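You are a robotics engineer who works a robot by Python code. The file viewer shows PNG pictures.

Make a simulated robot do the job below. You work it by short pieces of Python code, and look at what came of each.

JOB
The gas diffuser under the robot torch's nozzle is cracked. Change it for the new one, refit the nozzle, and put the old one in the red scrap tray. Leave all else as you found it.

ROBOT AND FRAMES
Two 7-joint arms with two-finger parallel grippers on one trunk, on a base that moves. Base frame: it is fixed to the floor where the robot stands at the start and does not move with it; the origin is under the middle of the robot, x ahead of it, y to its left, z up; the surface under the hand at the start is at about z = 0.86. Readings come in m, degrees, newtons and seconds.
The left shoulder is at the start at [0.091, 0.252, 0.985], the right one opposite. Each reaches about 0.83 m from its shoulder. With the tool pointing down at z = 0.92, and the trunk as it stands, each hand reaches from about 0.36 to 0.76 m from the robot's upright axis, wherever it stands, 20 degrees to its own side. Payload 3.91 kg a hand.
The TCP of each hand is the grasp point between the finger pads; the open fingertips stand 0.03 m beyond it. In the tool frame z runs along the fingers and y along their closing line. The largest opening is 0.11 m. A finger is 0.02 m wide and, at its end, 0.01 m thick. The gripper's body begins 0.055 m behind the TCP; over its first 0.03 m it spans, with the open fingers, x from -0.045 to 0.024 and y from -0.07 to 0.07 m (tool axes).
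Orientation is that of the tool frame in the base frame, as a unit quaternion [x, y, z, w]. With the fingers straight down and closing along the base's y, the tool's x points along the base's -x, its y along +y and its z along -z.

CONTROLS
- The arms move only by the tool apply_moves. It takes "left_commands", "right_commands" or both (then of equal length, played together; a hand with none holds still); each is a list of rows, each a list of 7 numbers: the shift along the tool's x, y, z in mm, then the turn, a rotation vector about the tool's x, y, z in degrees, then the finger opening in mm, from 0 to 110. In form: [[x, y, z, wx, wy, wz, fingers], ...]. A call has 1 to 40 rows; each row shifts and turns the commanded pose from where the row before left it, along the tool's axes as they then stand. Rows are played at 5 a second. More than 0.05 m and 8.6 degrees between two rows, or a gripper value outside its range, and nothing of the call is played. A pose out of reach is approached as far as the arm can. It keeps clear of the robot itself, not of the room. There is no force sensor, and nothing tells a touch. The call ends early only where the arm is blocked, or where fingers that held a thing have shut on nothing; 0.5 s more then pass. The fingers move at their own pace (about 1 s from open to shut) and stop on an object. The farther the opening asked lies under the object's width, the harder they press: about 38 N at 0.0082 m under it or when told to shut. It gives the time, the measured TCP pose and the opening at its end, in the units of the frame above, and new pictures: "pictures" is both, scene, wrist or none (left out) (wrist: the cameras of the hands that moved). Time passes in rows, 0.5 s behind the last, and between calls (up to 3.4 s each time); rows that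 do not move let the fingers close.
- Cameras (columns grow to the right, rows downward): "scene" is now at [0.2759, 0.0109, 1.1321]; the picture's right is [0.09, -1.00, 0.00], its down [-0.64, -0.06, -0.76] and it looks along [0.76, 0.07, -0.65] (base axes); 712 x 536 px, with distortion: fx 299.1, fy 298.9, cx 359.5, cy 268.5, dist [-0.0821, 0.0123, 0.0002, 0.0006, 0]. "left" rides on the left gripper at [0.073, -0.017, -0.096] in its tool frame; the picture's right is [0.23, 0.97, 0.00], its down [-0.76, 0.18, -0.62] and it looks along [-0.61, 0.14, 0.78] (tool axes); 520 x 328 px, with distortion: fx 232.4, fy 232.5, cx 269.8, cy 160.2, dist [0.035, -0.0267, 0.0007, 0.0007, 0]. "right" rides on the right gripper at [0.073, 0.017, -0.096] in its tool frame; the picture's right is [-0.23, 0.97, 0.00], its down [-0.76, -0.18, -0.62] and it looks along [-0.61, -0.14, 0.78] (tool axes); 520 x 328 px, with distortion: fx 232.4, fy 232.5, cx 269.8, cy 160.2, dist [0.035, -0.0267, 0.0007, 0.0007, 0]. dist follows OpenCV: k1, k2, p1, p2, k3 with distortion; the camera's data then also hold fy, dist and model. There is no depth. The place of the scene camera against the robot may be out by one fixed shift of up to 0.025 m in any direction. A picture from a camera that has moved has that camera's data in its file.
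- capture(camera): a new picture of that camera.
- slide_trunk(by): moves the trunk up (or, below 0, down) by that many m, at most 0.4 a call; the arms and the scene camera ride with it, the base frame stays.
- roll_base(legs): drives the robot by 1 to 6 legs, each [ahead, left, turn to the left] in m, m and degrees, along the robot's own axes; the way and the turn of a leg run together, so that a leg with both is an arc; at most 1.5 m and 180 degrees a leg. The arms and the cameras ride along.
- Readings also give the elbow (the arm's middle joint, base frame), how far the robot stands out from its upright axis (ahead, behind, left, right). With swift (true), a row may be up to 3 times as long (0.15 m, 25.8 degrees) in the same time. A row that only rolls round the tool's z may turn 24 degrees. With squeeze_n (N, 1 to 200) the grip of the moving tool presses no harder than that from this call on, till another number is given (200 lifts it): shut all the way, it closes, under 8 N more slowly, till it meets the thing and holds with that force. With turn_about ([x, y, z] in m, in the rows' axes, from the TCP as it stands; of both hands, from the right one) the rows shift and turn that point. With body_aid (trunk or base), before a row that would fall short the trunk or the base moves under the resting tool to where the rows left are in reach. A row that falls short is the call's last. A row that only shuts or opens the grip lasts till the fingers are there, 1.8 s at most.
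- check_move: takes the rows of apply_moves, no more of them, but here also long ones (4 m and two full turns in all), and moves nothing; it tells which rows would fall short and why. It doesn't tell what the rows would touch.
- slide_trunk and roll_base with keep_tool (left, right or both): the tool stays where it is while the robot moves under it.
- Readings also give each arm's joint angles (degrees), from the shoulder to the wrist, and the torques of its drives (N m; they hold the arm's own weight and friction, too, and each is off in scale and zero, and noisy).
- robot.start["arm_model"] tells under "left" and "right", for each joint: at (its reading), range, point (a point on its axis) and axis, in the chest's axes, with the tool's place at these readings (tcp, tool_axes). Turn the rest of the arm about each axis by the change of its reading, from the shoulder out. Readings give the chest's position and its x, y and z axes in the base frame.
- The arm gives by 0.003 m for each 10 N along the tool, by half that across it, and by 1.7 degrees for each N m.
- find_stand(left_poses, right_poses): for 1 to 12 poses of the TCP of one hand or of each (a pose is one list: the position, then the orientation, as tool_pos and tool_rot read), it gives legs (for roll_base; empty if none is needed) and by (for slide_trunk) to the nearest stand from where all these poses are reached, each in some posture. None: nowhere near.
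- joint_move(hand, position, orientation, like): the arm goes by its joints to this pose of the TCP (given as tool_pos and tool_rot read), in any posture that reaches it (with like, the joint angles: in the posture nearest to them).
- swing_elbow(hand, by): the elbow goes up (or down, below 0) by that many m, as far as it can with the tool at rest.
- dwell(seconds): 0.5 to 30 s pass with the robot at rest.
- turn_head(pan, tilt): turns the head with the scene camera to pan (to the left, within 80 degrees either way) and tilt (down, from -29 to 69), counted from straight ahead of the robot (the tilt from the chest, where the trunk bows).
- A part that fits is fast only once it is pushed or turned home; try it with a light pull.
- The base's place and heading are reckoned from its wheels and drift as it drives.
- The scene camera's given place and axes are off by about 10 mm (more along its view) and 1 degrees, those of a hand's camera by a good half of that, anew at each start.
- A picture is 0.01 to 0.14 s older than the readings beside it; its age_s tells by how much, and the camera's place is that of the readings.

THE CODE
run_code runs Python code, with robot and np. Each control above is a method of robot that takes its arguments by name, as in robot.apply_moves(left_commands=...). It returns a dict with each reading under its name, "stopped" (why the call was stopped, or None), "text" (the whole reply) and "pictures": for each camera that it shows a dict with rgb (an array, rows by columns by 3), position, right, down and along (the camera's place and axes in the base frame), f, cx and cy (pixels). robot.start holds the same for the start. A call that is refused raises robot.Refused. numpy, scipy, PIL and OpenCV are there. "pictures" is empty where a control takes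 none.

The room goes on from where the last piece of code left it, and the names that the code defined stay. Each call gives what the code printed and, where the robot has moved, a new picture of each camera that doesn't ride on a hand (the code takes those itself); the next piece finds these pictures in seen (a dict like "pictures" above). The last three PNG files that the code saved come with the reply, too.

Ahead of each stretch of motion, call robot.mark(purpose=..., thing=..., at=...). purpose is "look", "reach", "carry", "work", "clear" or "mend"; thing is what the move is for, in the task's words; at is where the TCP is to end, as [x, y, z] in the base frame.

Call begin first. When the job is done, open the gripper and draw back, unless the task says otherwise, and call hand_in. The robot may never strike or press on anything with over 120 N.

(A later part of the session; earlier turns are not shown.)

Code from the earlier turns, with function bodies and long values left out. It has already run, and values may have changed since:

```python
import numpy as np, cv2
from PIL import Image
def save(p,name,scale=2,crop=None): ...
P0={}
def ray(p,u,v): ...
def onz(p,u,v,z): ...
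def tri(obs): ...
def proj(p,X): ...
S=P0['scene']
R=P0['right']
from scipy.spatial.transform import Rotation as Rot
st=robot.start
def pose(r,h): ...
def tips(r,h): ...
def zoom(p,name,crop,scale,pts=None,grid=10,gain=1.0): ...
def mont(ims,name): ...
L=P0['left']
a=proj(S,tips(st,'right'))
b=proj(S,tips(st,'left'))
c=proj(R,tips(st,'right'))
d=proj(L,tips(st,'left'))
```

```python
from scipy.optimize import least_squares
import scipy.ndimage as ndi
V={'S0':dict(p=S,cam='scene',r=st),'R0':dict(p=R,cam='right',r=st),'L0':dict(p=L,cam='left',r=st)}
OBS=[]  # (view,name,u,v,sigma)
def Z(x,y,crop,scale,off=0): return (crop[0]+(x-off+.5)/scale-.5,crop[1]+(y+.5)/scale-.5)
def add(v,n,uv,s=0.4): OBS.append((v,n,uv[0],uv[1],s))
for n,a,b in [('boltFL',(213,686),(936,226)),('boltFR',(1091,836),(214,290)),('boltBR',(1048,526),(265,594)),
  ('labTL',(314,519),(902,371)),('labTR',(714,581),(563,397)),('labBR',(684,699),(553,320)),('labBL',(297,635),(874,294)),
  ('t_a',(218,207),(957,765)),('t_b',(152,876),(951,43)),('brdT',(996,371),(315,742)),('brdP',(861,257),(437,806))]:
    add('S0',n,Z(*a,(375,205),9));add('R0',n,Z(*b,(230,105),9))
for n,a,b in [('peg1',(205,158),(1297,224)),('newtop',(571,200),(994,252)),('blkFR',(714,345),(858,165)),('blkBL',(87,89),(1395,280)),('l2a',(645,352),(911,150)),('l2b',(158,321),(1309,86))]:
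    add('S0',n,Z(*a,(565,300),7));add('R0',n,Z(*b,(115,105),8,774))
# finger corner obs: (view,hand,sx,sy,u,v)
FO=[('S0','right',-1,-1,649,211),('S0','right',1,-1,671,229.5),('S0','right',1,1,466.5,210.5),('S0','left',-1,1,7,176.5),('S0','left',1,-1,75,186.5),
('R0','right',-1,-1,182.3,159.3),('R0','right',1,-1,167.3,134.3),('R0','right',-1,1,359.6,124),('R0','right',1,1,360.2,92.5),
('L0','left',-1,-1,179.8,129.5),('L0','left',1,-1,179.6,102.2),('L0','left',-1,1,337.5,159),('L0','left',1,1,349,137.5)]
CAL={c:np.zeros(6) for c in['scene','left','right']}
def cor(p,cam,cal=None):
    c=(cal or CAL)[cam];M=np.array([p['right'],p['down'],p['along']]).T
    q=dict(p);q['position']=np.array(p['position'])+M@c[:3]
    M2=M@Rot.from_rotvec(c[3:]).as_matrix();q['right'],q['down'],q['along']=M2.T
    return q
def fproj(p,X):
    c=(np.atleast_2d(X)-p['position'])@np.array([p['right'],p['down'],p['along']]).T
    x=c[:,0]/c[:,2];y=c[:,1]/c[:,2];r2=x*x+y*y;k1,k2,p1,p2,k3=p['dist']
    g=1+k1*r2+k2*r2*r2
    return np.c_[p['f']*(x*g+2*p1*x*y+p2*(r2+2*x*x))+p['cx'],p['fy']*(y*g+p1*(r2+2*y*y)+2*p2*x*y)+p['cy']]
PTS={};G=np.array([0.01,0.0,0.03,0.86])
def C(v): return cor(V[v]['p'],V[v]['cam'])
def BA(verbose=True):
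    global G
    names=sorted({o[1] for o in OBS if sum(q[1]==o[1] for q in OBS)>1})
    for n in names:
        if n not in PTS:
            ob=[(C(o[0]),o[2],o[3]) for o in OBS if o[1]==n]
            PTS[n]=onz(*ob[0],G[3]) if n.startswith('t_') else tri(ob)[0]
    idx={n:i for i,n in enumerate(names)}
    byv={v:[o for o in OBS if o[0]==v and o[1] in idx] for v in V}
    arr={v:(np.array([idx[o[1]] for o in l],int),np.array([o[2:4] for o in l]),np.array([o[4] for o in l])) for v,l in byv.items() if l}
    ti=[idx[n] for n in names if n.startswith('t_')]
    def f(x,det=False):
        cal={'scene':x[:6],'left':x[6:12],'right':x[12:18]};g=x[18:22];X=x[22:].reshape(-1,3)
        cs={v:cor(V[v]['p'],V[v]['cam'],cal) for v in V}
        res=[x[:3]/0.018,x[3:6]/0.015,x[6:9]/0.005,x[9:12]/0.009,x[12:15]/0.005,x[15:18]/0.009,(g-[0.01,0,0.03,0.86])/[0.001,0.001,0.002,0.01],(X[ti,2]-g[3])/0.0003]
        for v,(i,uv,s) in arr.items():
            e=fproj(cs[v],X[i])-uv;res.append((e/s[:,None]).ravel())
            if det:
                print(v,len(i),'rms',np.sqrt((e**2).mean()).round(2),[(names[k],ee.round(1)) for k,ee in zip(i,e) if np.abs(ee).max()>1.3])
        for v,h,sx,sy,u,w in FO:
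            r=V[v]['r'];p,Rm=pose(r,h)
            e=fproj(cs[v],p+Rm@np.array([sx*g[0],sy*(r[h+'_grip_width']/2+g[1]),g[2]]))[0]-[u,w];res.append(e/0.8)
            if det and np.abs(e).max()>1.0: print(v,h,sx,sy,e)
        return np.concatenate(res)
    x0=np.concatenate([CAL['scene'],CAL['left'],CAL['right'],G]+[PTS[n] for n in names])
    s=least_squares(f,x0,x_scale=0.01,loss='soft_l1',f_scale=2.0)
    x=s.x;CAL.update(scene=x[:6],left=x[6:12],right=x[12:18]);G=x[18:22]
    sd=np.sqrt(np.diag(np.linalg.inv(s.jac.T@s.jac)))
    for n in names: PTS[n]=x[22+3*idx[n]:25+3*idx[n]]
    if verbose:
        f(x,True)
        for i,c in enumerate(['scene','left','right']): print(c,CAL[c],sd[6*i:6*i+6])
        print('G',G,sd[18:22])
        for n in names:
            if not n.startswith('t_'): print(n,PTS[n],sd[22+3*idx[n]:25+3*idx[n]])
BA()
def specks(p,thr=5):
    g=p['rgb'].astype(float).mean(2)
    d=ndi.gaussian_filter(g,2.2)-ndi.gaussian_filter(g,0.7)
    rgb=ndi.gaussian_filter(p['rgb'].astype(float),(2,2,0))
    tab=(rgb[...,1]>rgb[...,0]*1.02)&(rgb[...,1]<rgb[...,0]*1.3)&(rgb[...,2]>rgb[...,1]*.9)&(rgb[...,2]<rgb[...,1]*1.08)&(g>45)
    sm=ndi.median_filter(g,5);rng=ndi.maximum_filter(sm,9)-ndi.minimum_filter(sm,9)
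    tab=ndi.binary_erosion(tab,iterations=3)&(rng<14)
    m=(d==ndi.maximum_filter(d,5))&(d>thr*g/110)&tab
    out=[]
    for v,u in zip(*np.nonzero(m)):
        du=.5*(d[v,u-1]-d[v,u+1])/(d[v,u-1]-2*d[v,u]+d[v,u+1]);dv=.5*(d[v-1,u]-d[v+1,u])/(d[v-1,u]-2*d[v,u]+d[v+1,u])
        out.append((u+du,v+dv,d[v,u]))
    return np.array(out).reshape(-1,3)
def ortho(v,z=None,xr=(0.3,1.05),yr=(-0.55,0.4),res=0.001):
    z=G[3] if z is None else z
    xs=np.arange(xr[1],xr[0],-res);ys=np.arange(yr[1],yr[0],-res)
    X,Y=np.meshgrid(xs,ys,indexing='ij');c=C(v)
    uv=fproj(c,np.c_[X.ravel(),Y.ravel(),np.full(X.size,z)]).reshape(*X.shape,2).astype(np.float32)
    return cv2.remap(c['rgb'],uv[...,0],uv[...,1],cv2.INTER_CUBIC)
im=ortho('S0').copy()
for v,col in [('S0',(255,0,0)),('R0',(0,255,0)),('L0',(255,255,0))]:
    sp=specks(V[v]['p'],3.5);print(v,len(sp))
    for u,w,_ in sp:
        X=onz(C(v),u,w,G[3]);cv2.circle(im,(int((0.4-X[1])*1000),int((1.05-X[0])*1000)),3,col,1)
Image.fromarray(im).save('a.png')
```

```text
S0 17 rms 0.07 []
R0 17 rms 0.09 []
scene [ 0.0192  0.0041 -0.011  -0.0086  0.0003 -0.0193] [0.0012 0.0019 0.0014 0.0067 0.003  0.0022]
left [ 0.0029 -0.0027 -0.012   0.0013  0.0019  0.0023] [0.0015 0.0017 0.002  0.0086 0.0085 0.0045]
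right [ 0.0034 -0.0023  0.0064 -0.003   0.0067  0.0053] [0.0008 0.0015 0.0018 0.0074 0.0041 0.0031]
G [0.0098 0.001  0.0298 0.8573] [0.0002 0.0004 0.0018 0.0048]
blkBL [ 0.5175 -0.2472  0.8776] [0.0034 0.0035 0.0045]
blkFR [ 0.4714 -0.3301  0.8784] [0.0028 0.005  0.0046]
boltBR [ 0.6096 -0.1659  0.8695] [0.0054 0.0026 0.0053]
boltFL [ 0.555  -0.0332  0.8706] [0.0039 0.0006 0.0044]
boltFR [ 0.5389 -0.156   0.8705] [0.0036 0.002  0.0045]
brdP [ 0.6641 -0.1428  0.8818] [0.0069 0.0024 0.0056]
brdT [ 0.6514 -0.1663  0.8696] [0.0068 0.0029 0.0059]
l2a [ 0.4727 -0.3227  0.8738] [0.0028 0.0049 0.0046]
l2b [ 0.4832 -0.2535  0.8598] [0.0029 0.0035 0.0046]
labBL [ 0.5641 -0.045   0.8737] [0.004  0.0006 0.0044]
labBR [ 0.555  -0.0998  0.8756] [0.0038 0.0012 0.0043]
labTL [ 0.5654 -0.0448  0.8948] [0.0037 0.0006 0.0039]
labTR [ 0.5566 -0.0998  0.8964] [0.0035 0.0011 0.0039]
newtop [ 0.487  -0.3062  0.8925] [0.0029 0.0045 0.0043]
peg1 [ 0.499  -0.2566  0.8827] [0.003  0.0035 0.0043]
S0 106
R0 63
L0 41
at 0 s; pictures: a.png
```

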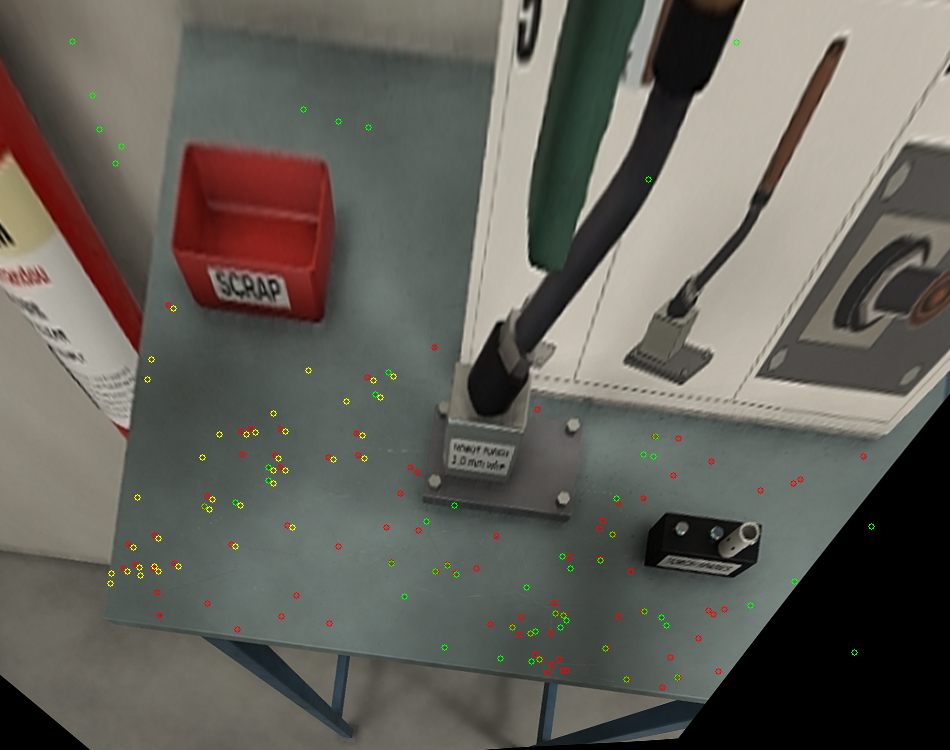

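```python
SP={}  # name-> approx pos
def spos():
    d={}
    for o in OBS:
        if o[1].startswith('t_s'): d.setdefault(o[1],[]).append(onz(C(o[0]),o[2],o[3],G[3])[:2])
    return {n:np.mean(x,0) for n,x in d.items()}
CNT=[0]
def addspecks(v,thr=3.5,tol=0.0022,maxshift=0.01):
    global OBS
    OBS[:]=[o for o in OBS if not(o[0]==v and o[1].startswith('t_s'))]
    sp=specks(V[v]['p'],thr);c=C(v)
    sp=np.array([s for s in sp if ray(c,s[0],s[1])[1][2]<-0.2]).reshape(-1,3)
    if not len(sp): print(v,'none');return
    W=np.array([onz(c,u,w,G[3])[:2] for u,w,_ in sp])
    ok=(W[:,0]>0.39+0.135*W[:,1])&(W[:,0]<1.0)&(W[:,1]<0.29)&(W[:,1]>-0.7)&~((W[:,1]<-0.06)&(W[:,0]>0.66+0.135*W[:,1]))
    sp=sp[ok];W=W[ok]
    d=spos();names=list(d);sh=np.zeros(2);nm=0
    if names and len(W):
        Q=np.array([d[n] for n in names]);D=(Q[None]-W[:,None]).reshape(-1,2);D=D[np.linalg.norm(D,axis=1)<maxshift]
        if len(D):
            cnt=[(np.linalg.norm(D-x,axis=1)<0.0015).sum() for x in D];b=D[np.argmax(cnt)];sh=D[np.linalg.norm(D-b,axis=1)<0.0015].mean(0)
    for s,w in zip(sp,W):
        if names:
            dd=np.linalg.norm(Q-w-sh,axis=1);k=np.argsort(dd)
            if dd[k[0]]<tol and dd[k[1]]>2*dd[k[0]]: add(v,names[k[0]],s,0.35);nm+=1;continue
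            if dd[k[0]]<0.004: continue
        CNT[0]+=1;add(v,'t_s%d'%CNT[0],s,0.35)
    print(v,len(sp),'matched',nm,'shift',sh)
for v in['S0','R0','L0']: addspecks(v)
BA()
c=C('S0')
zoom(S,'a.png',(470,55,570,195),8,gain=1.4);
zoom(S,'b.png',(260,160,365,225),10,gain=1.2);
zoom(R,'c.png',(255,195,315,240),12,gain=2);
```

```text
S0 106 matched 0 shift [0. 0.]
R0 48 matched 37 shift [ 0.0001 -0.0001]
L0 37 matched 25 shift [0.0028 0.0049]
S0 73 rms 0.09 []
R0 55 rms 0.09 []
L0 25 rms 0.09 []
scene [ 0.02    0.0039 -0.0107 -0.0097 -0.0011 -0.0198] [0.0007 0.0015 0.0012 0.0026 0.0019 0.0011]
left [ 0.0023 -0.0032 -0.0115 -0.0016  0.0052  0.0015] [0.0005 0.0013 0.0017 0.0044 0.0026 0.0023]
right [ 0.0032 -0.0017  0.0069  0.0014  0.0086  0.0039] [0.0004 0.0012 0.0015 0.0035 0.0018 0.0014]
G [0.0097 0.0008 0.0298 0.8599] [0.0002 0.0003 0.0018 0.0019]
blkBL [ 0.5155 -0.245   0.8798] [0.0018 0.0017 0.0027]
blkFR [ 0.4701 -0.3274  0.8804] [0.0015 0.0023 0.0027]
boltBR [ 0.6059 -0.1642  0.8721] [0.0028 0.0012 0.003 ]
boltFL [ 0.5521 -0.0331  0.873 ] [0.0019 0.0005 0.0027]
boltFR [ 0.5365 -0.1547  0.8728] [0.0019 0.001  0.0027]
brdP [ 0.6593 -0.1412  0.8844] [0.0036 0.0012 0.0032]
brdT [ 0.6469 -0.1644  0.8724] [0.0034 0.0014 0.0032]
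l2a [ 0.4714 -0.32    0.8758] [0.0015 0.0022 0.0027]
l2b [ 0.4816 -0.2514  0.862 ] [0.0016 0.0017 0.0027]
labBL [ 0.5611 -0.0448  0.8761] [0.002  0.0005 0.0027]
labBR [ 0.5523 -0.0991  0.8779] [0.002  0.0007 0.0027]
labTL [ 0.5626 -0.0447  0.8968] [0.0019 0.0005 0.0025]
labTR [ 0.554  -0.0991  0.8984] [0.0019 0.0006 0.0025]
newtop [ 0.4855 -0.3037  0.8943] [0.0016 0.0021 0.0026]
peg1 [ 0.4973 -0.2545  0.8847] [0.0016 0.0017 0.0026]
at 0 s; pictures: a.png, b.png, c.png
```

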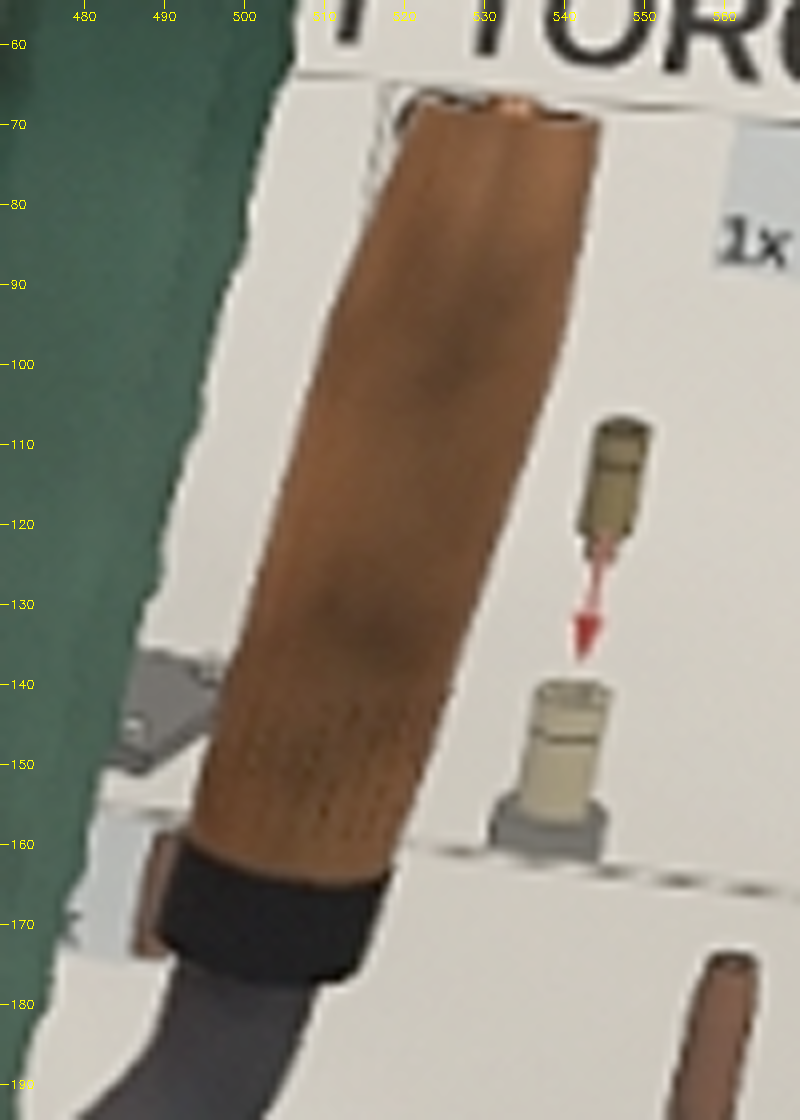

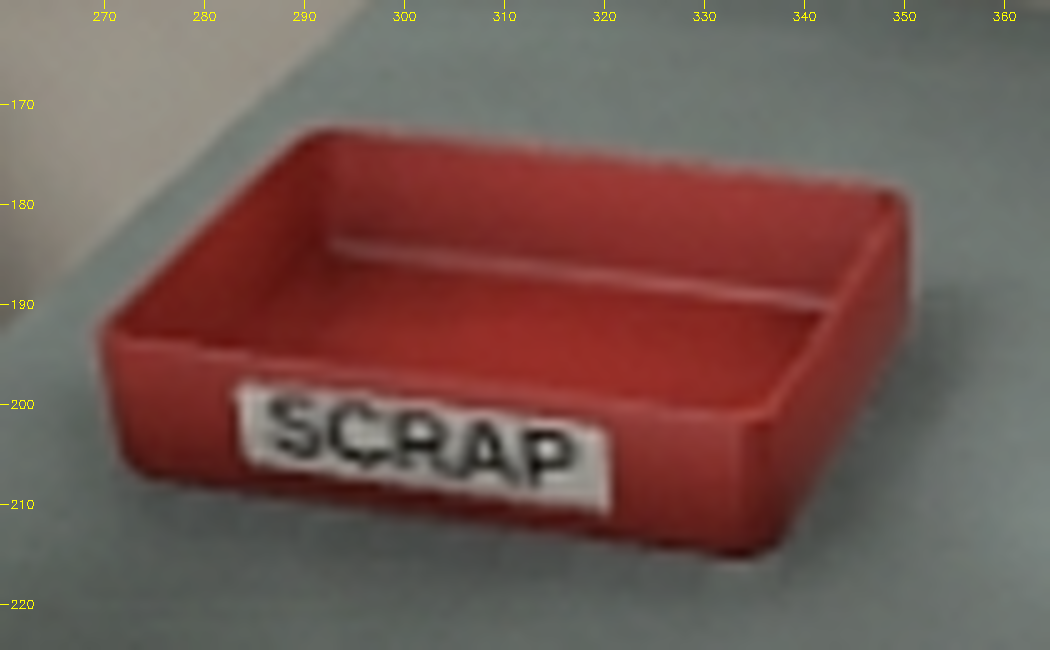

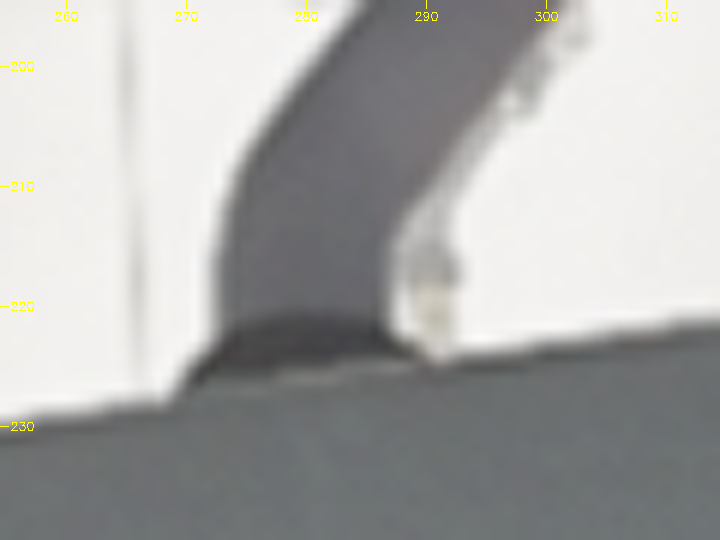

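```python
def onplane(p,uv,P,n):
    o,d=ray(p,*uv);return o+d*((P-o)@n)/(d@n)
yaw=np.radians(-7.6);ex=np.array([np.cos(yaw),np.sin(yaw),0]);ey=np.array([-np.sin(yaw),np.cos(yaw),0])
Pm=(PTS['boltFR']+PTS['boltBR'])/2
c=C('S0')
z=lambda x,y:Z(x,y,(470,55),8)
for n,a in [('tip',(515,100)),('topL',(418,105)),('topR',(602,120)),('shL',(325,335)),('shR',(560,355)),('botL',(190,835)),('botR',(393,862)),('colL',(160,935)),('colR',(357,968))]:
    print(n,onplane(c,z(*a),Pm,ex))
print('neck R',onplane(C('R0'),(279.8,218),Pm,ex), 'neck S',onplane(c,z(245,985),Pm,ex))
z=lambda x,y:Z(x,y,(260,160),10)
print('tray bottom',onz(c,*z(125,475),0.86),onz(c,*z(775,560),0.86))
for h in(0.89,0.895):
  print([onz(c,*z(*a),h) for a in[(95,335),(770,418),(912,187),(310,122)]])
print('board bottom',onz(c,692,285,0.86),onz(c,460,249,0.86),onz(C('R0'),323,177,0.86))
print(PTS['brdT']@ex,PTS['brdP']@ex,Pm@ex)
# board top-left corner: lies in the plane of its left side
Pb=onz(C('R0'),323,177,0.86)
print('board TL',onplane(c,(444,37),Pb,ey))
```

```text
tip [ 0.5755 -0.1269  1.1119]
topL [ 0.5768 -0.1173  1.1106]
topR [ 0.5743 -0.1362  1.1109]
shL [ 0.5772 -0.1142  1.0872]
shR [ 0.5738 -0.1396  1.0877]
botL [ 0.5771 -0.1149  1.0287]
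botR [ 0.5738 -0.1399  1.0285]
colL [ 0.5772 -0.1147  1.0153]
colR [ 0.5738 -0.1399  1.0143]
neck R [ 0.5756 -0.1267  1.0023] neck S [ 0.5755 -0.127   1.0101]
tray bottom [0.7387 0.2009 0.86  ] [0.7231 0.0755 0.86  ]
[array([0.7359, 0.2004, 0.89  ]), array([0.7197, 0.0749, 0.89  ]), array([0.8163, 0.0631, 0.89  ]), array([0.8326, 0.189 , 0.89  ])]
[array([0.7264, 0.1961, 0.895 ]), array([0.7105, 0.0731, 0.895 ]), array([0.8051, 0.0617, 0.895 ]), array([0.8211, 0.185 , 0.895 ])]
board bottom [ 0.6091 -0.476   0.86  ] [ 0.6503 -0.1295  0.86  ] [ 0.6589 -0.0558  0.86  ]
0.6629183465816366 0.6722295788170397 0.5872691646367829
board TL [ 0.749  -0.0678  1.1252]
at 0 s; pictures: none, as the robot has not moved
```

```python
AM=st['arm_model'];cur=st
def ori(yawd,down):
    y=np.radians(yawd);d=np.radians(down)
    z=np.array([np.cos(y)*np.cos(d),np.sin(y)*np.cos(d),-np.sin(d)]);yy=np.array([-np.sin(y),np.cos(y),0])
    return np.c_[np.cross(yy,z),yy,z]
def fk(h,q,r=None,full=False):
    r=r or cur;m=AM[h];Rr=np.eye(3);t=np.zeros(3);pts=[];ax=[]
    for i in range(7):
        a=np.array(m['axis'][i]);p=np.array(m['point'][i]);pts.append(Rr@p+t);ax.append(Rr@a)
        Ri=Rot.from_rotvec(a/np.linalg.norm(a)*np.radians(q[i]-m['at'][i])).as_matrix()
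        t=t+Rr@(p-Ri@p);Rr=Rr@Ri
    Cm=np.array(r['chest axes']).T;cp=np.array(r['chest position'])
    P=cp+Cm@(Rr@np.array(m['tcp'])+t);Rm=Cm@Rr@np.array(m['tool_axes']).T
    if full: return P,Rm,cp+np.array(pts)@Cm.T,np.array(ax)@Cm.T
    return P,Rm
def ik(h,P,Rm,q0):
    rg=np.array(AM[h]['range'])
    def f(q):
        p,r=fk(h,q);return np.r_[(p-P)*1000,np.degrees(Rot.from_matrix(r.T@Rm).as_rotvec())*3,(q-q0)*0.01]
    s=least_squares(f,np.clip(q0,rg[:,0]+1,rg[:,1]-1),bounds=(rg[:,0],rg[:,1]));return s.x,np.abs(s.fun[:6]).max()
def row(a,b,g):
    return list(a[1].T@(b[0]-a[0])*1000)+list(np.degrees(Rot.from_matrix(a[1].T@b[1]).as_rotvec()))+[g]
def rows(start,ps,g):
    out=[];a=start
    for i,b in enumerate(ps):
        out.append([float(x) for x in row(a,b,g[i] if np.ndim(g) else g)]);a=b
    return out
AX=np.array([0.5755,-0.127,0]);UP=np.array([0,0,1.])
print(fk('left',st['left_joint angles']))
for ps in(-60,-75):
    Rl=ori(ps,0);g=AX+UP*1.065
    W=[(g-0.09*Rl[:,2],Rl),(g,Rl),(g+UP*0.10,Rl),(np.array([0.50,0.2,1.17]),Rl)]
    q=np.array(st['left_joint angles'])
    for w in W:
        q,e=ik('left',*w,q);print(q.round(),round(e,2),fk('left',q,full=True)[2][3])
    print(robot.check_move(left_commands=rows(pose(st,'left'),W,50))['text'])
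Rr=ori(35,45)
W=[(np.array([0.49,-0.23,1.10]),Rr),(AX+[-0.011,-0.008,1.085],Rr),(AX+[-0.011,-0.008,1.155],Rr),(np.array([0.62,0.08,1.13]),ori(20,45)),(np.array([0.752,0.115,0.895]),ori(15,45)),(np.array([0.55,0.05,1.15]),ori(20,45)),(np.array([0.45,-0.2,1.05]),ori(10,45)),(np.array([0.472,-0.302,0.91]),ori(0,45))]
q=np.array(st['right_joint angles'])
for w in W:
    q,e=ik('right',*w,q);print(q.round(),round(e,2),fk('right',q,full=True)[2][[3,5]].ravel())
print(robot.check_move(right_commands=rows(pose(st,'right'),W,50))['text'])
```

```text
(array([0.5042, 0.352 , 1.0468]), array([[-1.    , -0.0023,  0.0016],
       [-0.0023,  1.    , -0.    ],
       [-0.0016, -0.    , -1.    ]]))
[-24. 147.  70. 119. 164.  23. -51.] 2.55 [0.352  0.4095 1.1232]
[-41. 147.  85. 111. 164.  13. -64.] 69.69 [0.3798 0.4082 1.049 ]
[-28. 147.  84. 107. 164.   8. -52.] 77.05 [0.3584 0.4082 1.112 ]
[ -8. 108.  73. 118. 153. -21. -37.] 0.0 [0.1878 0.5603 1.0713]
left hand would fall short: row 2, 3, 4 (row 2: joint 2 at its end (1 is at the shoulder); short by 0.081 m and 0.0 degrees; another posture of the arm reaches the last pose; with body_aid the robot looks for a place from which the rows are in reach)
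[-50. 145. 100. 106. 114. -11. -18.] 0.01 [0.3791 0.4201 1.0071]
[-44. 147.  90. 107.  65.  -2.  34.] 66.5 [0.3822 0.4081 1.037 ]
[-32. 147.  90. 104. 111.  -4.  -1.] 74.06 [0.3659 0.4081 1.0948]
[-50. 113. 120. 108. 151. -42. -41.] 0.0 [0.2447 0.5478 1.0095]
left hand would fall short: row 2, 3, 4 (row 2: joint 2 at its end (1 is at the shoulder); short by 0.076 m and 0.0 degrees; another posture of the arm reaches the last pose; with body_aid the robot looks for a place from which the rows are in reach)
[ 142.   60.  -59.  117.  -82.   85. -152.] 0.0 [ 0.2684 -0.528   1.0499  0.3799 -0.3071  1.2344]
[ 141.   42.  -66.  106.  -94.   81. -148.] 0.0 [ 0.3451 -0.455   1.0634  0.4544 -0.2121  1.2194]
[ 148.   37.  -64.   96.  -89.   87. -152.] 0.0 [ 0.3481 -0.4322  1.1009  0.4544 -0.2121  1.2894]
[ 152.    1.  -76.   67. -105.   83. -131.] 0.0 [ 0.3875 -0.227   1.1385  0.4937  0.0341  1.2644]
[ 131.  -15.  -88.   35. -117.   58. -137.] 0.0 [ 0.4041 -0.1373  1.0093  0.6222  0.0802  1.0294]
[ 156.    9.  -74.   84. -101.   89. -122.] 0.0 [ 0.3766 -0.2738  1.1585  0.4237  0.0041  1.2844]
[ 150.   56.  -71.  135.  -95.   93. -110.] 0.0 [ 0.2794 -0.5115  1.0805  0.3177 -0.2233  1.1844]
[ 134.   77.  -84.  144. -120.   79. -111.] 0.0 [ 0.1911 -0.5704  1.0025  0.3376 -0.302   1.0444]
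right hand would fall short: row 5, 7 (row 5: the arm would meet the robot's body; short by 0.023 m and 0.0 degrees; another posture of the arm reaches the last pose; with body_aid the robot looks for a place from which the rows are in reach)
at 0 s; pictures: scene
```

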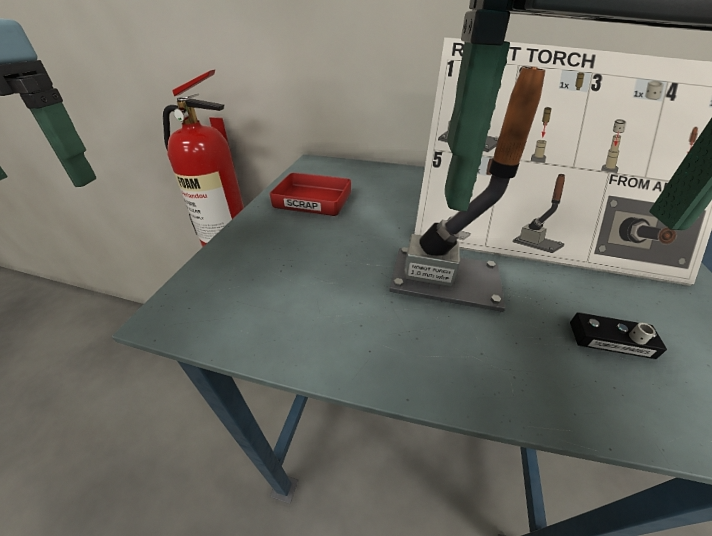

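```python
def tcp_for(bottom,Rm,down,clear=0.002,fwd=0.0):
    # TCP so that the lowest finger corner is 'clear' above the part's bottom centre
    h=Rm[:,2].copy();h[2]=0;h/=np.linalg.norm(h)
    return np.array(bottom)+UP*clear+h*fwd-Rm@np.array([0.01,0,0.03])
def segd(a,b,p):
    t=np.clip((p-a)@(b-a)/((b-a)@(b-a)),0,1);return np.linalg.norm(a+t*(b-a)-p)
for sh in([0,0.10,0],[0.03,0.10,0],[0.03,0.13,0]):
  sh=np.array(sh)
  for dn in(50,58):
    Rr=ori(25,dn);Rt=ori(12,dn);Rb=ori(-8,dn)
    g=tcp_for(AX+UP*1.055,Rr,dn)
    W=[(np.array([0.48,-0.23,1.10]),Rr),(g,Rr),(g+UP*0.07,Rr),(np.array([0.60,0.06,1.14]),ori(18,dn)),(tcp_for([0.768,0.125,0.864],Rt,dn),Rt),(np.array([0.62,0.08,1.08]),Rt),(np.array([0.49,-0.05,1.08]),ori(10,dn)),(np.array([0.47,-0.2,1.02]),ori(0,dn)),(tcp_for([0.4855,-0.304,0.88],Rb,dn),Rb)]
    W=[(w[0]-sh,w[1]) for w in W]
    q=np.array(st['right_joint angles']);print(sh,dn)
    for w in W:
        q,e=ik('right',*w,q);J=fk('right',q,full=True)[2]+sh
        print('  ',q.round(),round(e,2),J[[3,5]].ravel().round(3),round(segd(J[3],J[5],AX+UP*1.04),3))
    print(robot.check_move(right_commands=rows(pose(st,'right'),W,50))['text'])
sh=np.array([0.03,0.10,0])
for ps in(-50,-60,-70):
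    Rl=ori(ps,0);g=AX+UP*1.065
    W=[(g-0.12*Rl[:,2],Rl),(g,Rl),(g+UP*0.10,Rl),(np.array([0.52,0.25,1.17]),Rl)]
    q=np.array([120,30,-80,100,0,0,0.])
    for w in W:
        q,e=ik('left',w[0]-sh,w[1],q);print(ps,q.round(),round(e,2),fk('left',q,full=True)[2][3]+sh)
```

```text
[0.  0.1 0. ] 50
   [ 146.   71.  -62.  113.  -79.   92. -157.] 0.0 [ 0.214 -0.457  1.045  0.369 -0.282  1.246] 0.33
   [ 144.   52.  -68.  105.  -90.   87. -150.] 0.0 [ 0.305 -0.396  1.066  0.454 -0.184  1.232] 0.234
   [ 151.   46.  -67.   94.  -87.   93. -153.] 0.0 [ 0.314 -0.372  1.102  0.454 -0.184  1.302] 0.283
   [ 153.   18.  -74.   82.  -98.   90. -133.] 0.0 [ 0.378 -0.228  1.14   0.484  0.022  1.286] 0.221
   [ 131.    0.  -88.   51. -114.   64. -135.] 0.0 [ 0.423 -0.123  1.015  0.637  0.097  1.041] 0.113
   [ 149.   16.  -79.   84. -103.   87. -123.] 0.0 [ 0.391 -0.214  1.119  0.501  0.055  1.226] 0.187
   [ 153.   42.  -73.  119.  -93.   95. -112.] 0.0 [ 0.325 -0.355  1.112  0.37  -0.071  1.226] 0.268
   [ 148.   70.  -75.  132.  -96.   92. -119.] 0.0 [ 0.22  -0.454  1.046  0.348 -0.2    1.166] 0.27
   [ 137.   89.  -86.  135. -112.   77. -125.] 0.0 [ 0.125 -0.484  0.995  0.353 -0.285  1.057] 0.274
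every row is in reach
[0.  0.1 0. ] 58
   [ 147.   66.  -62.  109.  -78.  101. -157.] 0.0 [ 0.237 -0.445  1.055  0.389 -0.273  1.261] 0.324
   [ 145.   47.  -68.   97.  -87.   95. -152.] 0.0 [ 0.323 -0.376  1.076  0.478 -0.173  1.249] 0.232
   [ 152.   41.  -67.   86.  -85.  101. -156.] 0.0 [ 0.329 -0.349  1.114  0.478 -0.173  1.319] 0.278
   [ 154.   14.  -73.   73.  -93.   96. -137.] 0.0 [ 0.38  -0.207  1.145  0.504  0.029  1.301] 0.219
   [ 132.   -7.  -86.   34. -106.   69. -148.] 0.0 [ 0.415 -0.079  1.022  0.662  0.103  1.058] 0.134
   [ 150.   13.  -79.   76.  -97.   92. -128.] 0.0 [ 0.393 -0.195  1.123  0.522  0.059  1.241] 0.186
   [ 153.   40.  -73.  113.  -87.   99. -115.] 0.0 [ 0.333 -0.343  1.115  0.391 -0.067  1.241] 0.261
   [ 148.   67.  -74.  126.  -90.   97. -121.] 0.0 [ 0.236 -0.446  1.051  0.369 -0.2    1.181] 0.26
   [ 137.   85.  -83.  129. -104.   83. -128.] 0.0 [ 0.148 -0.481  1.     0.378 -0.289  1.074] 0.257
every row is in reach
[0.03 0.1  0.  ] 50
   [ 147.   74.  -61.  118.  -76.   93. -155.] 0.0 [ 0.226 -0.464  1.042  0.369 -0.282  1.246] 0.33
   [ 145.   55.  -67.  110.  -88.   88. -146.] 0.0 [ 0.321 -0.407  1.066  0.454 -0.184  1.232] 0.234
   [ 152.   49.  -66.   99.  -85.   95. -149.] 0.0 [ 0.332 -0.384  1.102  0.454 -0.184  1.302] 0.282
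   [ 155.   20.  -74.   88.  -96.   92. -128.] 0.0 [ 0.402 -0.24   1.145  0.484  0.022  1.286] 0.212
   [ 132.    5.  -89.   64. -116.   67. -128.] 0.0 [ 0.454 -0.15   1.02   0.637  0.097  1.041] 0.085
   [ 151.   18.  -79.   90. -102.   89. -119.] 0.0 [ 0.417 -0.225  1.124  0.501  0.055  1.226] 0.176
   [ 155.   43.  -72.  124.  -90.   97. -108.] 0.0 [ 0.347 -0.36   1.118  0.37  -0.071  1.226] 0.264
   [ 150.   72.  -74.  137.  -93.   94. -117.] 0.0 [ 0.235 -0.461  1.045  0.348 -0.2    1.166] 0.27
   [ 139.   94.  -86.  140. -110.   78. -124.] 0.0 [ 0.128 -0.486  0.99   0.353 -0.285  1.057] 0.274
right hand would fall short: row 7 (row 7: the arm would meet the robot's body; short by 0.025 m and 0.0 degrees; another posture of the arm reaches the last pose; with body_aid the robot looks for a place from which the rows are in reach)
[0.03 0.1  0.  ] 58
   [ 147.   69.  -60.  113.  -75.  102. -154.] 0.0 [ 0.251 -0.453  1.052  0.389 -0.273  1.261] 0.324
   [ 145.   50.  -67.  104.  -85.   96. -148.] 0.0 [ 0.341 -0.388  1.074  0.478 -0.173  1.249] 0.231
   [ 153.   44.  -65.   92.  -83.  103. -151.] 0.0 [ 0.348 -0.362  1.112  0.478 -0.173  1.319] 0.275
   [ 154.   17.  -72.   80.  -91.   98. -132.] 0.0 [ 0.406 -0.22   1.147  0.504  0.029  1.301] 0.208
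   [ 133.   -0.  -87.   52. -108.   72. -137.] 0.0 [ 0.452 -0.121  1.024  0.662  0.103  1.058] 0.095
   [ 151.   15.  -78.   83.  -96.   93. -123.] 0.0 [ 0.419 -0.209  1.126  0.522  0.059  1.241] 0.174
   [ 154.   41.  -71.  118.  -84.  101. -111.] 0.0 [ 0.356 -0.349  1.119  0.391 -0.067  1.241] 0.256
   [ 149.   69.  -72.  131.  -87.   99. -118.] 0.0 [ 0.251 -0.453  1.05   0.369 -0.2    1.181] 0.26
   [ 138.   89.  -83.  134. -102.   84. -127.] 0.0 [ 0.153 -0.485  0.996  0.378 -0.289  1.074] 0.257
every row is in reach
[0.03 0.13 0.  ] 50
   [ 148.   77.  -62.  116.  -75.   93. -160.] 0.0 [ 0.208 -0.441  1.036  0.369 -0.282  1.246] 0.33
   [ 146.   59.  -68.  110.  -86.   87. -151.] 0.0 [ 0.303 -0.392  1.061  0.454 -0.184  1.232] 0.234
   [ 153.   52.  -67.   99.  -83.   94. -153.] 0.0 [ 0.317 -0.369  1.097  0.454 -0.184  1.302] 0.281
   [ 155.   25.  -74.   91.  -94.   91. -130.] 0.0 [ 0.394 -0.236  1.142  0.484  0.022  1.286] 0.214
   [ 132.   10.  -89.   68. -116.   67. -128.] 0.0 [ 0.453 -0.149  1.02   0.637  0.097  1.041] 0.086
   [ 151.   22.  -79.   94. -101.   88. -120.] 0.0 [ 0.41  -0.222  1.122  0.501  0.055  1.226] 0.178
   [ 155.   49.  -72.  125.  -89.   96. -112.] 0.0 [ 0.328 -0.354  1.109  0.37  -0.071  1.226] 0.267
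   [ 150.   78.  -74.  135.  -92.   92. -123.] 0.0 [ 0.208 -0.441  1.033  0.348 -0.2    1.166] 0.27
   [ 140.   98.  -87.  137. -109.   76. -131.] 0.0 [ 0.106 -0.456  0.984  0.353 -0.285  1.057] 0.274
every row is in reach
[0.03 0.13 0.  ] 58
   [ 148.   72.  -61.  111.  -74.  102. -159.] 0.0 [ 0.234 -0.431  1.046  0.389 -0.273  1.261] 0.324
   [ 146.   53.  -67.  103.  -84.   96. -152.] 0.0 [ 0.325 -0.373  1.07   0.478 -0.173  1.249] 0.231
   [ 153.   47.  -66.   91.  -82.  103. -155.] 0.0 [ 0.336 -0.347  1.107  0.478 -0.173  1.319] 0.274
   [ 154.   21.  -73.   83.  -90.   98. -133.] 0.0 [ 0.401 -0.216  1.144  0.504  0.029  1.301] 0.208
   [ 133.    5.  -87.   57. -108.   72. -137.] 0.0 [ 0.453 -0.122  1.023  0.662  0.103  1.058] 0.093
   [ 150.   19.  -78.   86.  -95.   93. -124.] 0.0 [ 0.414 -0.205  1.123  0.522  0.059  1.241] 0.175
   [ 154.   46.  -71.  119.  -83.  100. -115.] 0.0 [ 0.339 -0.342  1.111  0.391 -0.067  1.241] 0.258
   [ 149.   74.  -73.  130.  -87.   98. -124.] 0.0 [ 0.227 -0.434  1.04   0.369 -0.2    1.181] 0.26
   [ 139.   93.  -84.  131. -101.   82. -134.] 0.0 [ 0.132 -0.456  0.992  0.378 -0.289  1.074] 0.257
every row is in reach
-50 [107.   5. -58. 123.  15. -67.  51.] 0.0 [0.4409 0.3558 0.8892]
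-50 [111.  -7. -61.  95.  14. -52.  49.] 0.0 [0.4404 0.2866 0.9125]
-50 [124. -10. -54.  88.  25. -55.  44.] 0.0 [0.4452 0.2708 0.9873]
-50 [102.  37. -14. 128.  70. -68.  23.] 0.0 [0.3798 0.5455 0.9009]
-60 [112.  15. -61. 120.  28. -48.  51.] 0.0 [0.4429 0.4128 0.9197]
-60 [116.  -1. -65.  93.  27. -38.  47.] 0.0 [0.4502 0.3178 0.9394]
-60 [129.  -3. -61.  86.  41. -41.  42.] 0.0 [0.4508 0.3062 1.0161]
-60 [104.  45. -20. 123.  88. -54.  12.] 0.0 [0.3549 0.5814 0.92  ]
-70 [120.  23. -69. 113.  45. -27.  44.] 0.0 [0.4385 0.4537 0.9623]
-70 [124.   3. -73.  89.  44. -22.  41.] 0.0 [0.455  0.3424 0.9782]
-70 [137.   2. -71.  82.  64. -24.  32.] 0.0 [0.4474 0.3332 1.0558]
-70 [107.  50. -27. 116. 109. -48.  -5.] 0.0 [0.3421 0.598  0.9382]
at 0 s; pictures: scene
```

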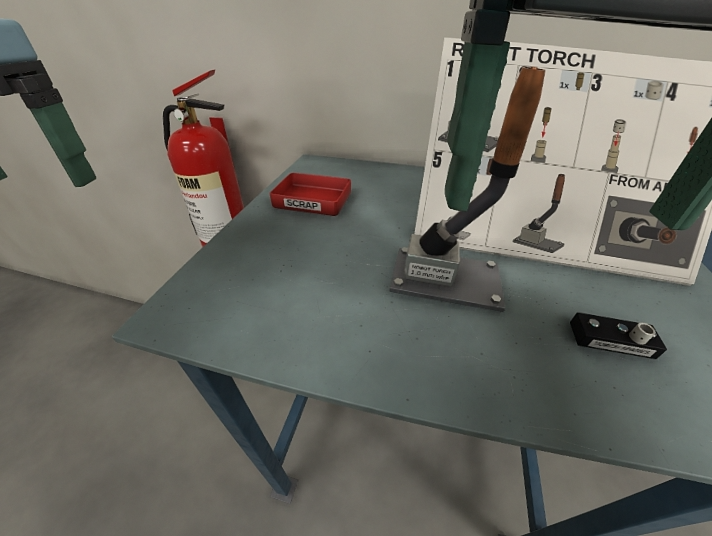

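```python
def ik_el(h,P,Rm,q0,ez):
    rg=np.array(AM[h]['range'])
    def f(q):
        p,r,J,_=fk(h,q,full=True);return np.r_[(p-P)*1000,np.degrees(Rot.from_matrix(r.T@Rm).as_rotvec())*3,(J[3][2]-ez)*100]
    s=least_squares(f,np.clip(q0,rg[:,0]+1,rg[:,1]-1),bounds=(rg[:,0],rg[:,1]));return s.x,np.abs(s.fun[:6]).max()
sh=np.array([0,0.1,0]);Rl=ori(-60,0);g=AX+UP*1.065
q0=np.array(st['left_joint angles'])
for ez in(1.05,1.12):
    q1,e=ik_el('left',g-0.11*Rl[:,2]-sh,Rl,np.array([140,12,-75,115,60,-42,30.]),ez);print(q1.round(),e)
    for t in np.linspace(0,1,11):
        p,r,J,_=fk('left',q0+(q1-q0)*t,full=True);print('  ',(p+sh).round(3),r[:,2].round(2),(J[3]+sh).round(3),(J[5]+sh).round(3))
    for w in[g,g+UP*0.1,np.array([0.52,0.25,1.17])]:
        print(ik_el('left',w-sh,Rl,q1,ez+w[2]*0.5-0.53)[0].round())
```

```text
[138.  21. -88. 112.  15. -32.  87.] 2.498001805406602e-13
   [0.504 0.452 1.047] [ 0. -0. -1.] [0.227 0.58  1.189] [0.504 0.452 1.237]
   [0.499 0.562 1.042] [ 0.2   0.04 -0.98] [0.167 0.626 1.162] [0.46  0.554 1.228]
   [0.49  0.643 1.009] [ 0.35  0.07 -0.93] [0.126 0.66  1.111] [0.423 0.63  1.187]
   [0.498 0.681 0.958] [ 0.47  0.07 -0.88] [0.11  0.68  1.048] [0.409 0.668 1.126]
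   [0.533 0.671 0.909] [ 0.58  0.04 -0.81] [0.124 0.684 0.984] [0.422 0.663 1.063]
   [0.589 0.613 0.882] [ 0.7  -0.02 -0.71] [0.165 0.674 0.933] [0.456 0.617 1.018]
   [0.648 0.512 0.893] [ 0.81 -0.13 -0.57] [0.223 0.648 0.905] [0.494 0.537 1.002]
   [0.684 0.379 0.939] [ 0.88 -0.28 -0.39] [0.288 0.609 0.905] [0.517 0.433 1.013]
   [0.676 0.231 1.003] [ 0.86 -0.48 -0.19] [0.347 0.56  0.934] [0.513 0.322 1.039]
   [0.616 0.087 1.054] [ 0.73 -0.69 -0.04] [0.389 0.503 0.985] [0.478 0.217 1.061]
   [ 0.521 -0.032  1.065] [ 0.5  -0.87  0.  ] [0.407 0.441 1.05 ] [0.426 0.133 1.065]
[138.   3. -90.  87.  14. -24.  87.]
[146.   1. -84.  79.  43. -23.  64.]
[ 170.   64. -108.  117.  150.  -13.  -33.]
[ 152.   19. -103.  112.   -1.  -30.  115.] 2.220446049250313e-13
   [0.504 0.452 1.047] [ 0. -0. -1.] [0.227 0.58  1.189] [0.504 0.452 1.237]
   [0.497 0.572 1.044] [ 0.22  0.07 -0.97] [0.163 0.627 1.162] [0.457 0.559 1.229]
   [0.487 0.66  1.01 ] [ 0.36  0.12 -0.92] [0.12  0.661 1.11 ] [0.418 0.637 1.186]
   [0.497 0.7   0.957] [ 0.48  0.14 -0.87] [0.107 0.681 1.045] [0.406 0.673 1.122]
   [0.539 0.686 0.909] [ 0.6   0.13 -0.79] [0.127 0.684 0.982] [0.425 0.661 1.059]
   [0.604 0.619 0.892] [ 0.74  0.07 -0.67] [0.174 0.672 0.936] [0.464 0.606 1.02 ]
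   [0.667 0.507 0.916] [ 0.86 -0.04 -0.51] [0.238 0.644 0.919] [0.503 0.515 1.012]
   [0.698 0.365 0.976] [ 0.93 -0.22 -0.29] [0.304 0.604 0.934] [0.52  0.406 1.031]
   [0.677 0.211 1.042] [ 0.89 -0.44 -0.08] [0.358 0.553 0.979] [0.507 0.295 1.057]
   [0.608 0.07  1.08 ] [ 0.73 -0.68  0.05] [0.387 0.496 1.045] [0.47  0.2   1.071]
   [ 0.52  -0.032  1.065] [ 0.5  -0.87  0.  ] [0.386 0.434 1.12 ] [0.426 0.133 1.065]
[ 152.    1. -107.   87.   -7.  -23.  126.]
[ 162.    0. -104.   79.   17.  -14.  111.]
[ 170.   63. -108.  117.  150.  -13.  -33.]
at 0 s; pictures: none, as the robot has not moved
```

```python
import time
sh=np.array([0,0.1,0]);Rl=ori(-60,0);g=AX+UP*1.065-sh
t0=time.time()
for via,Rv in [((0.48,0.33,1.05),ori(-30,10)),((0.45,0.30,1.04),ori(-30,0)),((0.44,0.27,1.04),ori(-50,0)),((0.45,0.30,1.0),ori(-20,0)),((0.50,0.30,1.04),ori(0,0)),((0.42,0.30,1.06),ori(-40,0)),((0.50,0.25,1.02),ori(-10,-10))]:
    W=[(np.array(via),Rv),(g-0.11*Rl[:,2],Rl),(g,Rl),(g+UP*0.10,Rl)]
    r=robot.check_move(left_commands=rows(pose(st,'left'),W,50));print(via,r['text'][:200],round(time.time()-t0))
print(r.keys())
```

```text
(0.48, 0.33, 1.05) left hand would fall short: row 2, 3, 4 (row 2: joint 2 at its end (1 is at the shoulder); short by 0.08 m and 5.0 degrees; the last pose is in reach with the trunk moved by 0.05 m; with body_aid the  1
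(0.45, 0.3, 1.04) left hand would fall short: row 1, 2, 3, 4 (row 1: joint 4 at its end (1 is at the shoulder); short by 0.007 m and 6.0 degrees; the last pose is in reach with the trunk moved by 0.05 m; with body_aid  2
(0.44, 0.27, 1.04) left hand would fall short: row 3, 4 (row 3: the arm would meet the other arm; short by 0.095 m and 0.0 degrees; the last pose is in reach with the trunk moved by 0.05 m; with body_aid the robot looks 3
(0.45, 0.3, 1.0) left hand would fall short: row 1, 2, 3, 4 (row 1: joint 4 at its end (1 is at the shoulder); short by 0.024 m and 24.0 degrees; the last pose is in reach with the trunk moved by 0.05 m; with body_aid 4
(0.5, 0.3, 1.04) left hand would fall short: row 1, 2, 3, 4 (row 1: joint 4 at its end (1 is at the shoulder); short by 0.009 m and 15.0 degrees; the last pose is in reach with the trunk moved by 0.05 m; with body_aid 5
(0.42, 0.3, 1.06) left hand would fall short: row 2, 3, 4 (row 2: joint 4 at its end (1 is at the shoulder); short by 0.42 m and 19.0 degrees; the last pose is in reach with the trunk moved by 0.05 m; with body_aid the 6
(0.5, 0.25, 1.02) left hand would fall short: row 1, 2, 3, 4 (row 1: joint 4 at its end (1 is at the shoulder); short by 0.029 m and 27.0 degrees; the last pose is in reach with the trunk moved by 0.05 m; with body_aid 7
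dict_keys(['stopped', 'text', 'left hand would fall short', 'pictures'])
at 0 s; pictures: scene
```

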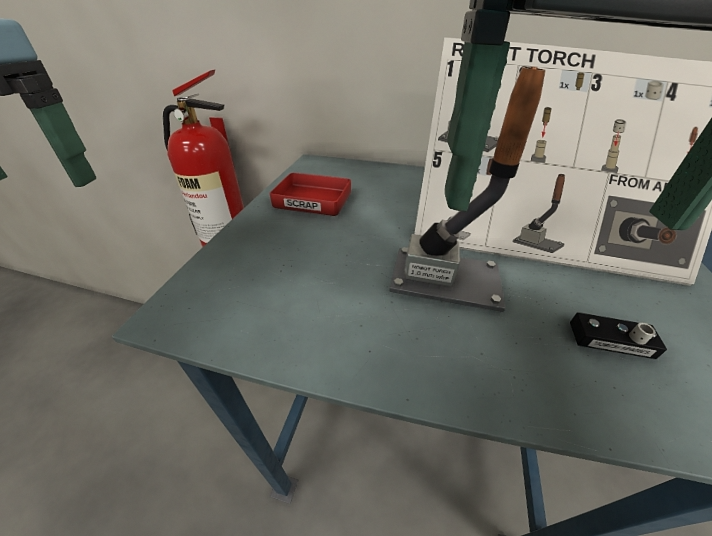

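```python
from scipy.interpolate import PchipInterpolator
def curve(W,vm=0.04,wm=7.5):
    P=np.array([w[0] for w in W]);R0=W[len(W)//2][1]
    rv=np.array([Rot.from_matrix(R0.T@w[1]).as_rotvec() for w in W])
    d=[max(np.linalg.norm(P[i+1]-P[i])/vm,np.degrees(Rot.from_matrix(W[i][1].T@W[i+1][1]).magnitude())/wm,1e-4) for i in range(len(W)-1)]
    s=np.r_[0,np.cumsum(d)];f=PchipInterpolator(s,np.c_[P,rv])
    ss=np.linspace(0,s[-1],400);X=f(ss);rr=Rot.from_rotvec(X[:,3:])
    dl=np.maximum(np.linalg.norm(np.diff(X[:,:3],axis=0),axis=1)/vm,np.degrees((rr[:-1].inv()*rr[1:]).magnitude())/wm)+1e-9
    l=np.r_[0,np.cumsum(dl)]
    def at(u):
        x=f(np.interp(u*l[-1],l,ss));return x[:3],R0@Rot.from_rotvec(x[3:]).as_matrix()
    return at,l[-1]
def prof(n,ramp=3):
    w=np.array([min(1,(i+0.7)/ramp,(n-i-0.4)/ramp) for i in range(n)]);return np.cumsum(w)/w.sum(),w.sum()
def path(W,n=None,vm=0.04,wm=7.5):
    at,Ln=curve(W,vm,wm)
    if n is None:
        n=2
        while prof(n)[1]<Ln: n+=1
    return [at(u) for u in prof(n)[0]]
DN=52
Rr=ori(25,DN)
for via,Rv in [((0.44,0.27,1.04),ori(-50,0)),((0.44,0.27,1.05),ori(-55,0)),((0.45,0.27,1.045),ori(-55,5)),((0.44,0.26,1.045),ori(-55,5)),((0.45,0.25,1.045),ori(-50,0)),((0.43,0.27,1.05),ori(-60,0)),((0.45,0.27,1.03),ori(-55,0))]:
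    pl=path([pose(st,'left'),(np.array(via),Rv),(g-0.11*Rl[:,2],Rl)])
    pr=path([pose(st,'right'),(np.array([0.48,-0.23,1.10])-sh,Rr)],n=14);pr+=[pr[-1]]*(len(pl)-len(pr))
    pl+=[(g,Rl),(g+UP*0.1,Rl)];pr+=[pr[-1]]*2
    r=robot.check_move(left_commands=rows(pose(st,'left'),pl,60),right_commands=rows(pose(st,'right'),pr,50));print(via,len(pl),r['text'][:200])
```

```text
(0.44, 0.27, 1.04) 29 every row is in reach
(0.44, 0.27, 1.05) 29 every row is in reach
(0.45, 0.27, 1.045) 29 every row is in reach
(0.44, 0.26, 1.045) 28 every row is in reach
(0.45, 0.25, 1.045) 28 every row is in reach
(0.43, 0.27, 1.05) 30 every row is in reach
(0.45, 0.27, 1.03) 29 every row is in reach
at 0 s; pictures: scene
```

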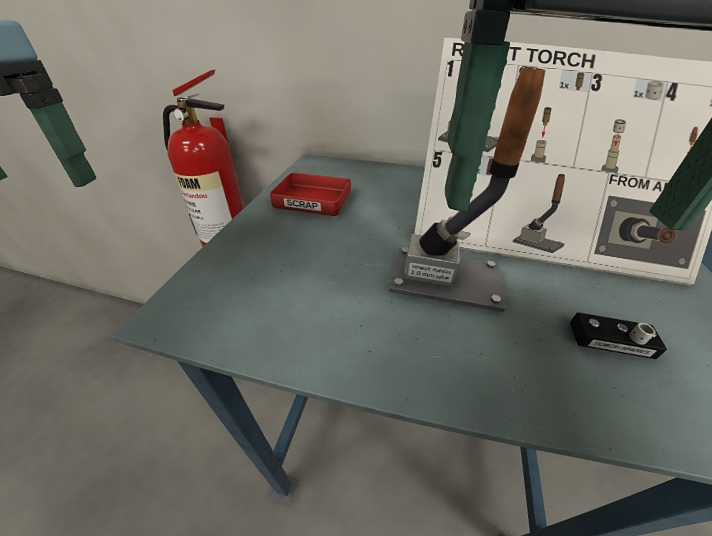

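```python
robot.mark(purpose="look",thing="free room to the left of the robot",at=list(st['left_tool_pos']))
cur=robot.turn_head(pan=60,tilt=35);print(cur['text'])
```

```text
time: 2.5
left_tool_pos: [0.5031, 0.3516, 1.0457]
left_tool_rot: [-0.001, 1.0, 0.0, 0.001]
left_grip_width: 0.1103
left_joint angles: [7.8, 133.3, 44.3, 90.6, 127.2, -95.4, 29.4]
left_joint torques: [13.7, 9.4, 5.28, -2.01, 0.12, 0.13, -0.03]
left_elbow: [0.2273, 0.4819, 1.1869]
right_tool_pos: [0.4192, -0.1078, 1.0882]
right_tool_rot: [0.0, 1.0, 0.0, 0.0]
right_grip_width: 0.1101
right_joint angles: [153.1, 26.4, -70.0, 98.7, -58.7, 115.2, -96.1]
right_joint torques: [14.41, 0.65, 6.91, -3.26, -0.02, -0.02, 0.13]
right_elbow: [0.3664, -0.3748, 1.1354]
trunk travel left (down, up): [-0.244, 0.27]
robot x, y, heading: [0.0043, 0.0, 0.0]
stands out: [0.554, 0.322, 0.56, 0.447]
chest position: [0.0751, 0.0, 0.9981]
chest axes: [[0.8036, 0.0, -0.5951], [0.0, 1.0, 0.0], [0.5951, 0.0, 0.8036]]
head pan, tilt: [60.1, 35.0]
at 3 s; pictures: scene
```

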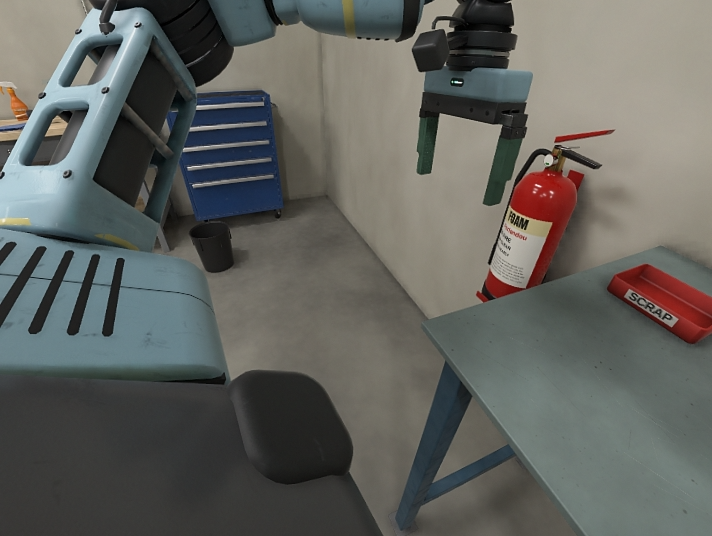

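```python
S1=cur['pictures']['scene'];r_S1=cur
robot.mark(purpose="reach",thing="torch nozzle (stand with torch, spares and scrap tray in reach)",at=[0.503,0.452,1.046])
cur=robot.turn_head(pan=-25,tilt=23);S2=cur['pictures']['scene'];r_S2=cur
cur=robot.roll_base(legs=[[0,0.10,0]]);print(cur['text'])
def snap(tag,cams=('scene','left','right'),n=4):
    global cur
    for c in cams:
        ims=[]
        for i in range(n):
            r=robot.capture(camera=c);p=r['pictures'][c];ims.append(p['rgb'].astype(float))
        p=dict(p);p['rgb']=np.mean(ims,0).round().astype(np.uint8)
        V[c[0].upper()+tag]=dict(p=p,cam=c,r=cur)
    return r
r=snap('3');print(r['text'])
save(V['S3']['p'],'a.png',2);save(V['R3']['p'],'b.png',2)
```

```text
time: 7.0
left_tool_pos: [0.5037, 0.4515, 1.0467]
left_tool_rot: [0.0, 1.0, 0.0, 0.001]
left_grip_width: 0.1103
left_joint angles: [7.8, 133.4, 44.3, 90.6, 127.2, -95.4, 29.4]
left_joint torques: [13.69, 9.31, 5.3, -2.07, 0.1, 0.13, -0.04]
left_elbow: [0.2271, 0.5791, 1.19]
right_tool_pos: [0.4186, -0.0082, 1.0881]
right_tool_rot: [0.001, 1.0, 0.0, 0.0]
right_grip_width: 0.1101
right_joint angles: [153.1, 26.4, -70.0, 98.7, -58.7, 115.2, -96.1]
right_joint torques: [14.23, 0.6, 6.92, -3.2, -0.06, 0.0, 0.12]
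right_elbow: [0.3627, -0.2754, 1.1346]
trunk travel left (down, up): [-0.244, 0.27]
robot x, y, heading: [0.0009, 0.1018, -0.1]
stands out: [0.554, 0.322, 0.56, 0.446]
chest position: [0.0741, 0.1, 0.998]
chest axes: [[0.8036, -0.0013, -0.5951], [0.0015, 1.0, -0.0002], [0.5951, -0.0008, 0.8036]]
head pan, tilt: [-25.0, 23.1]
taken
at 7 s; pictures: scene, a.png, b.png
```

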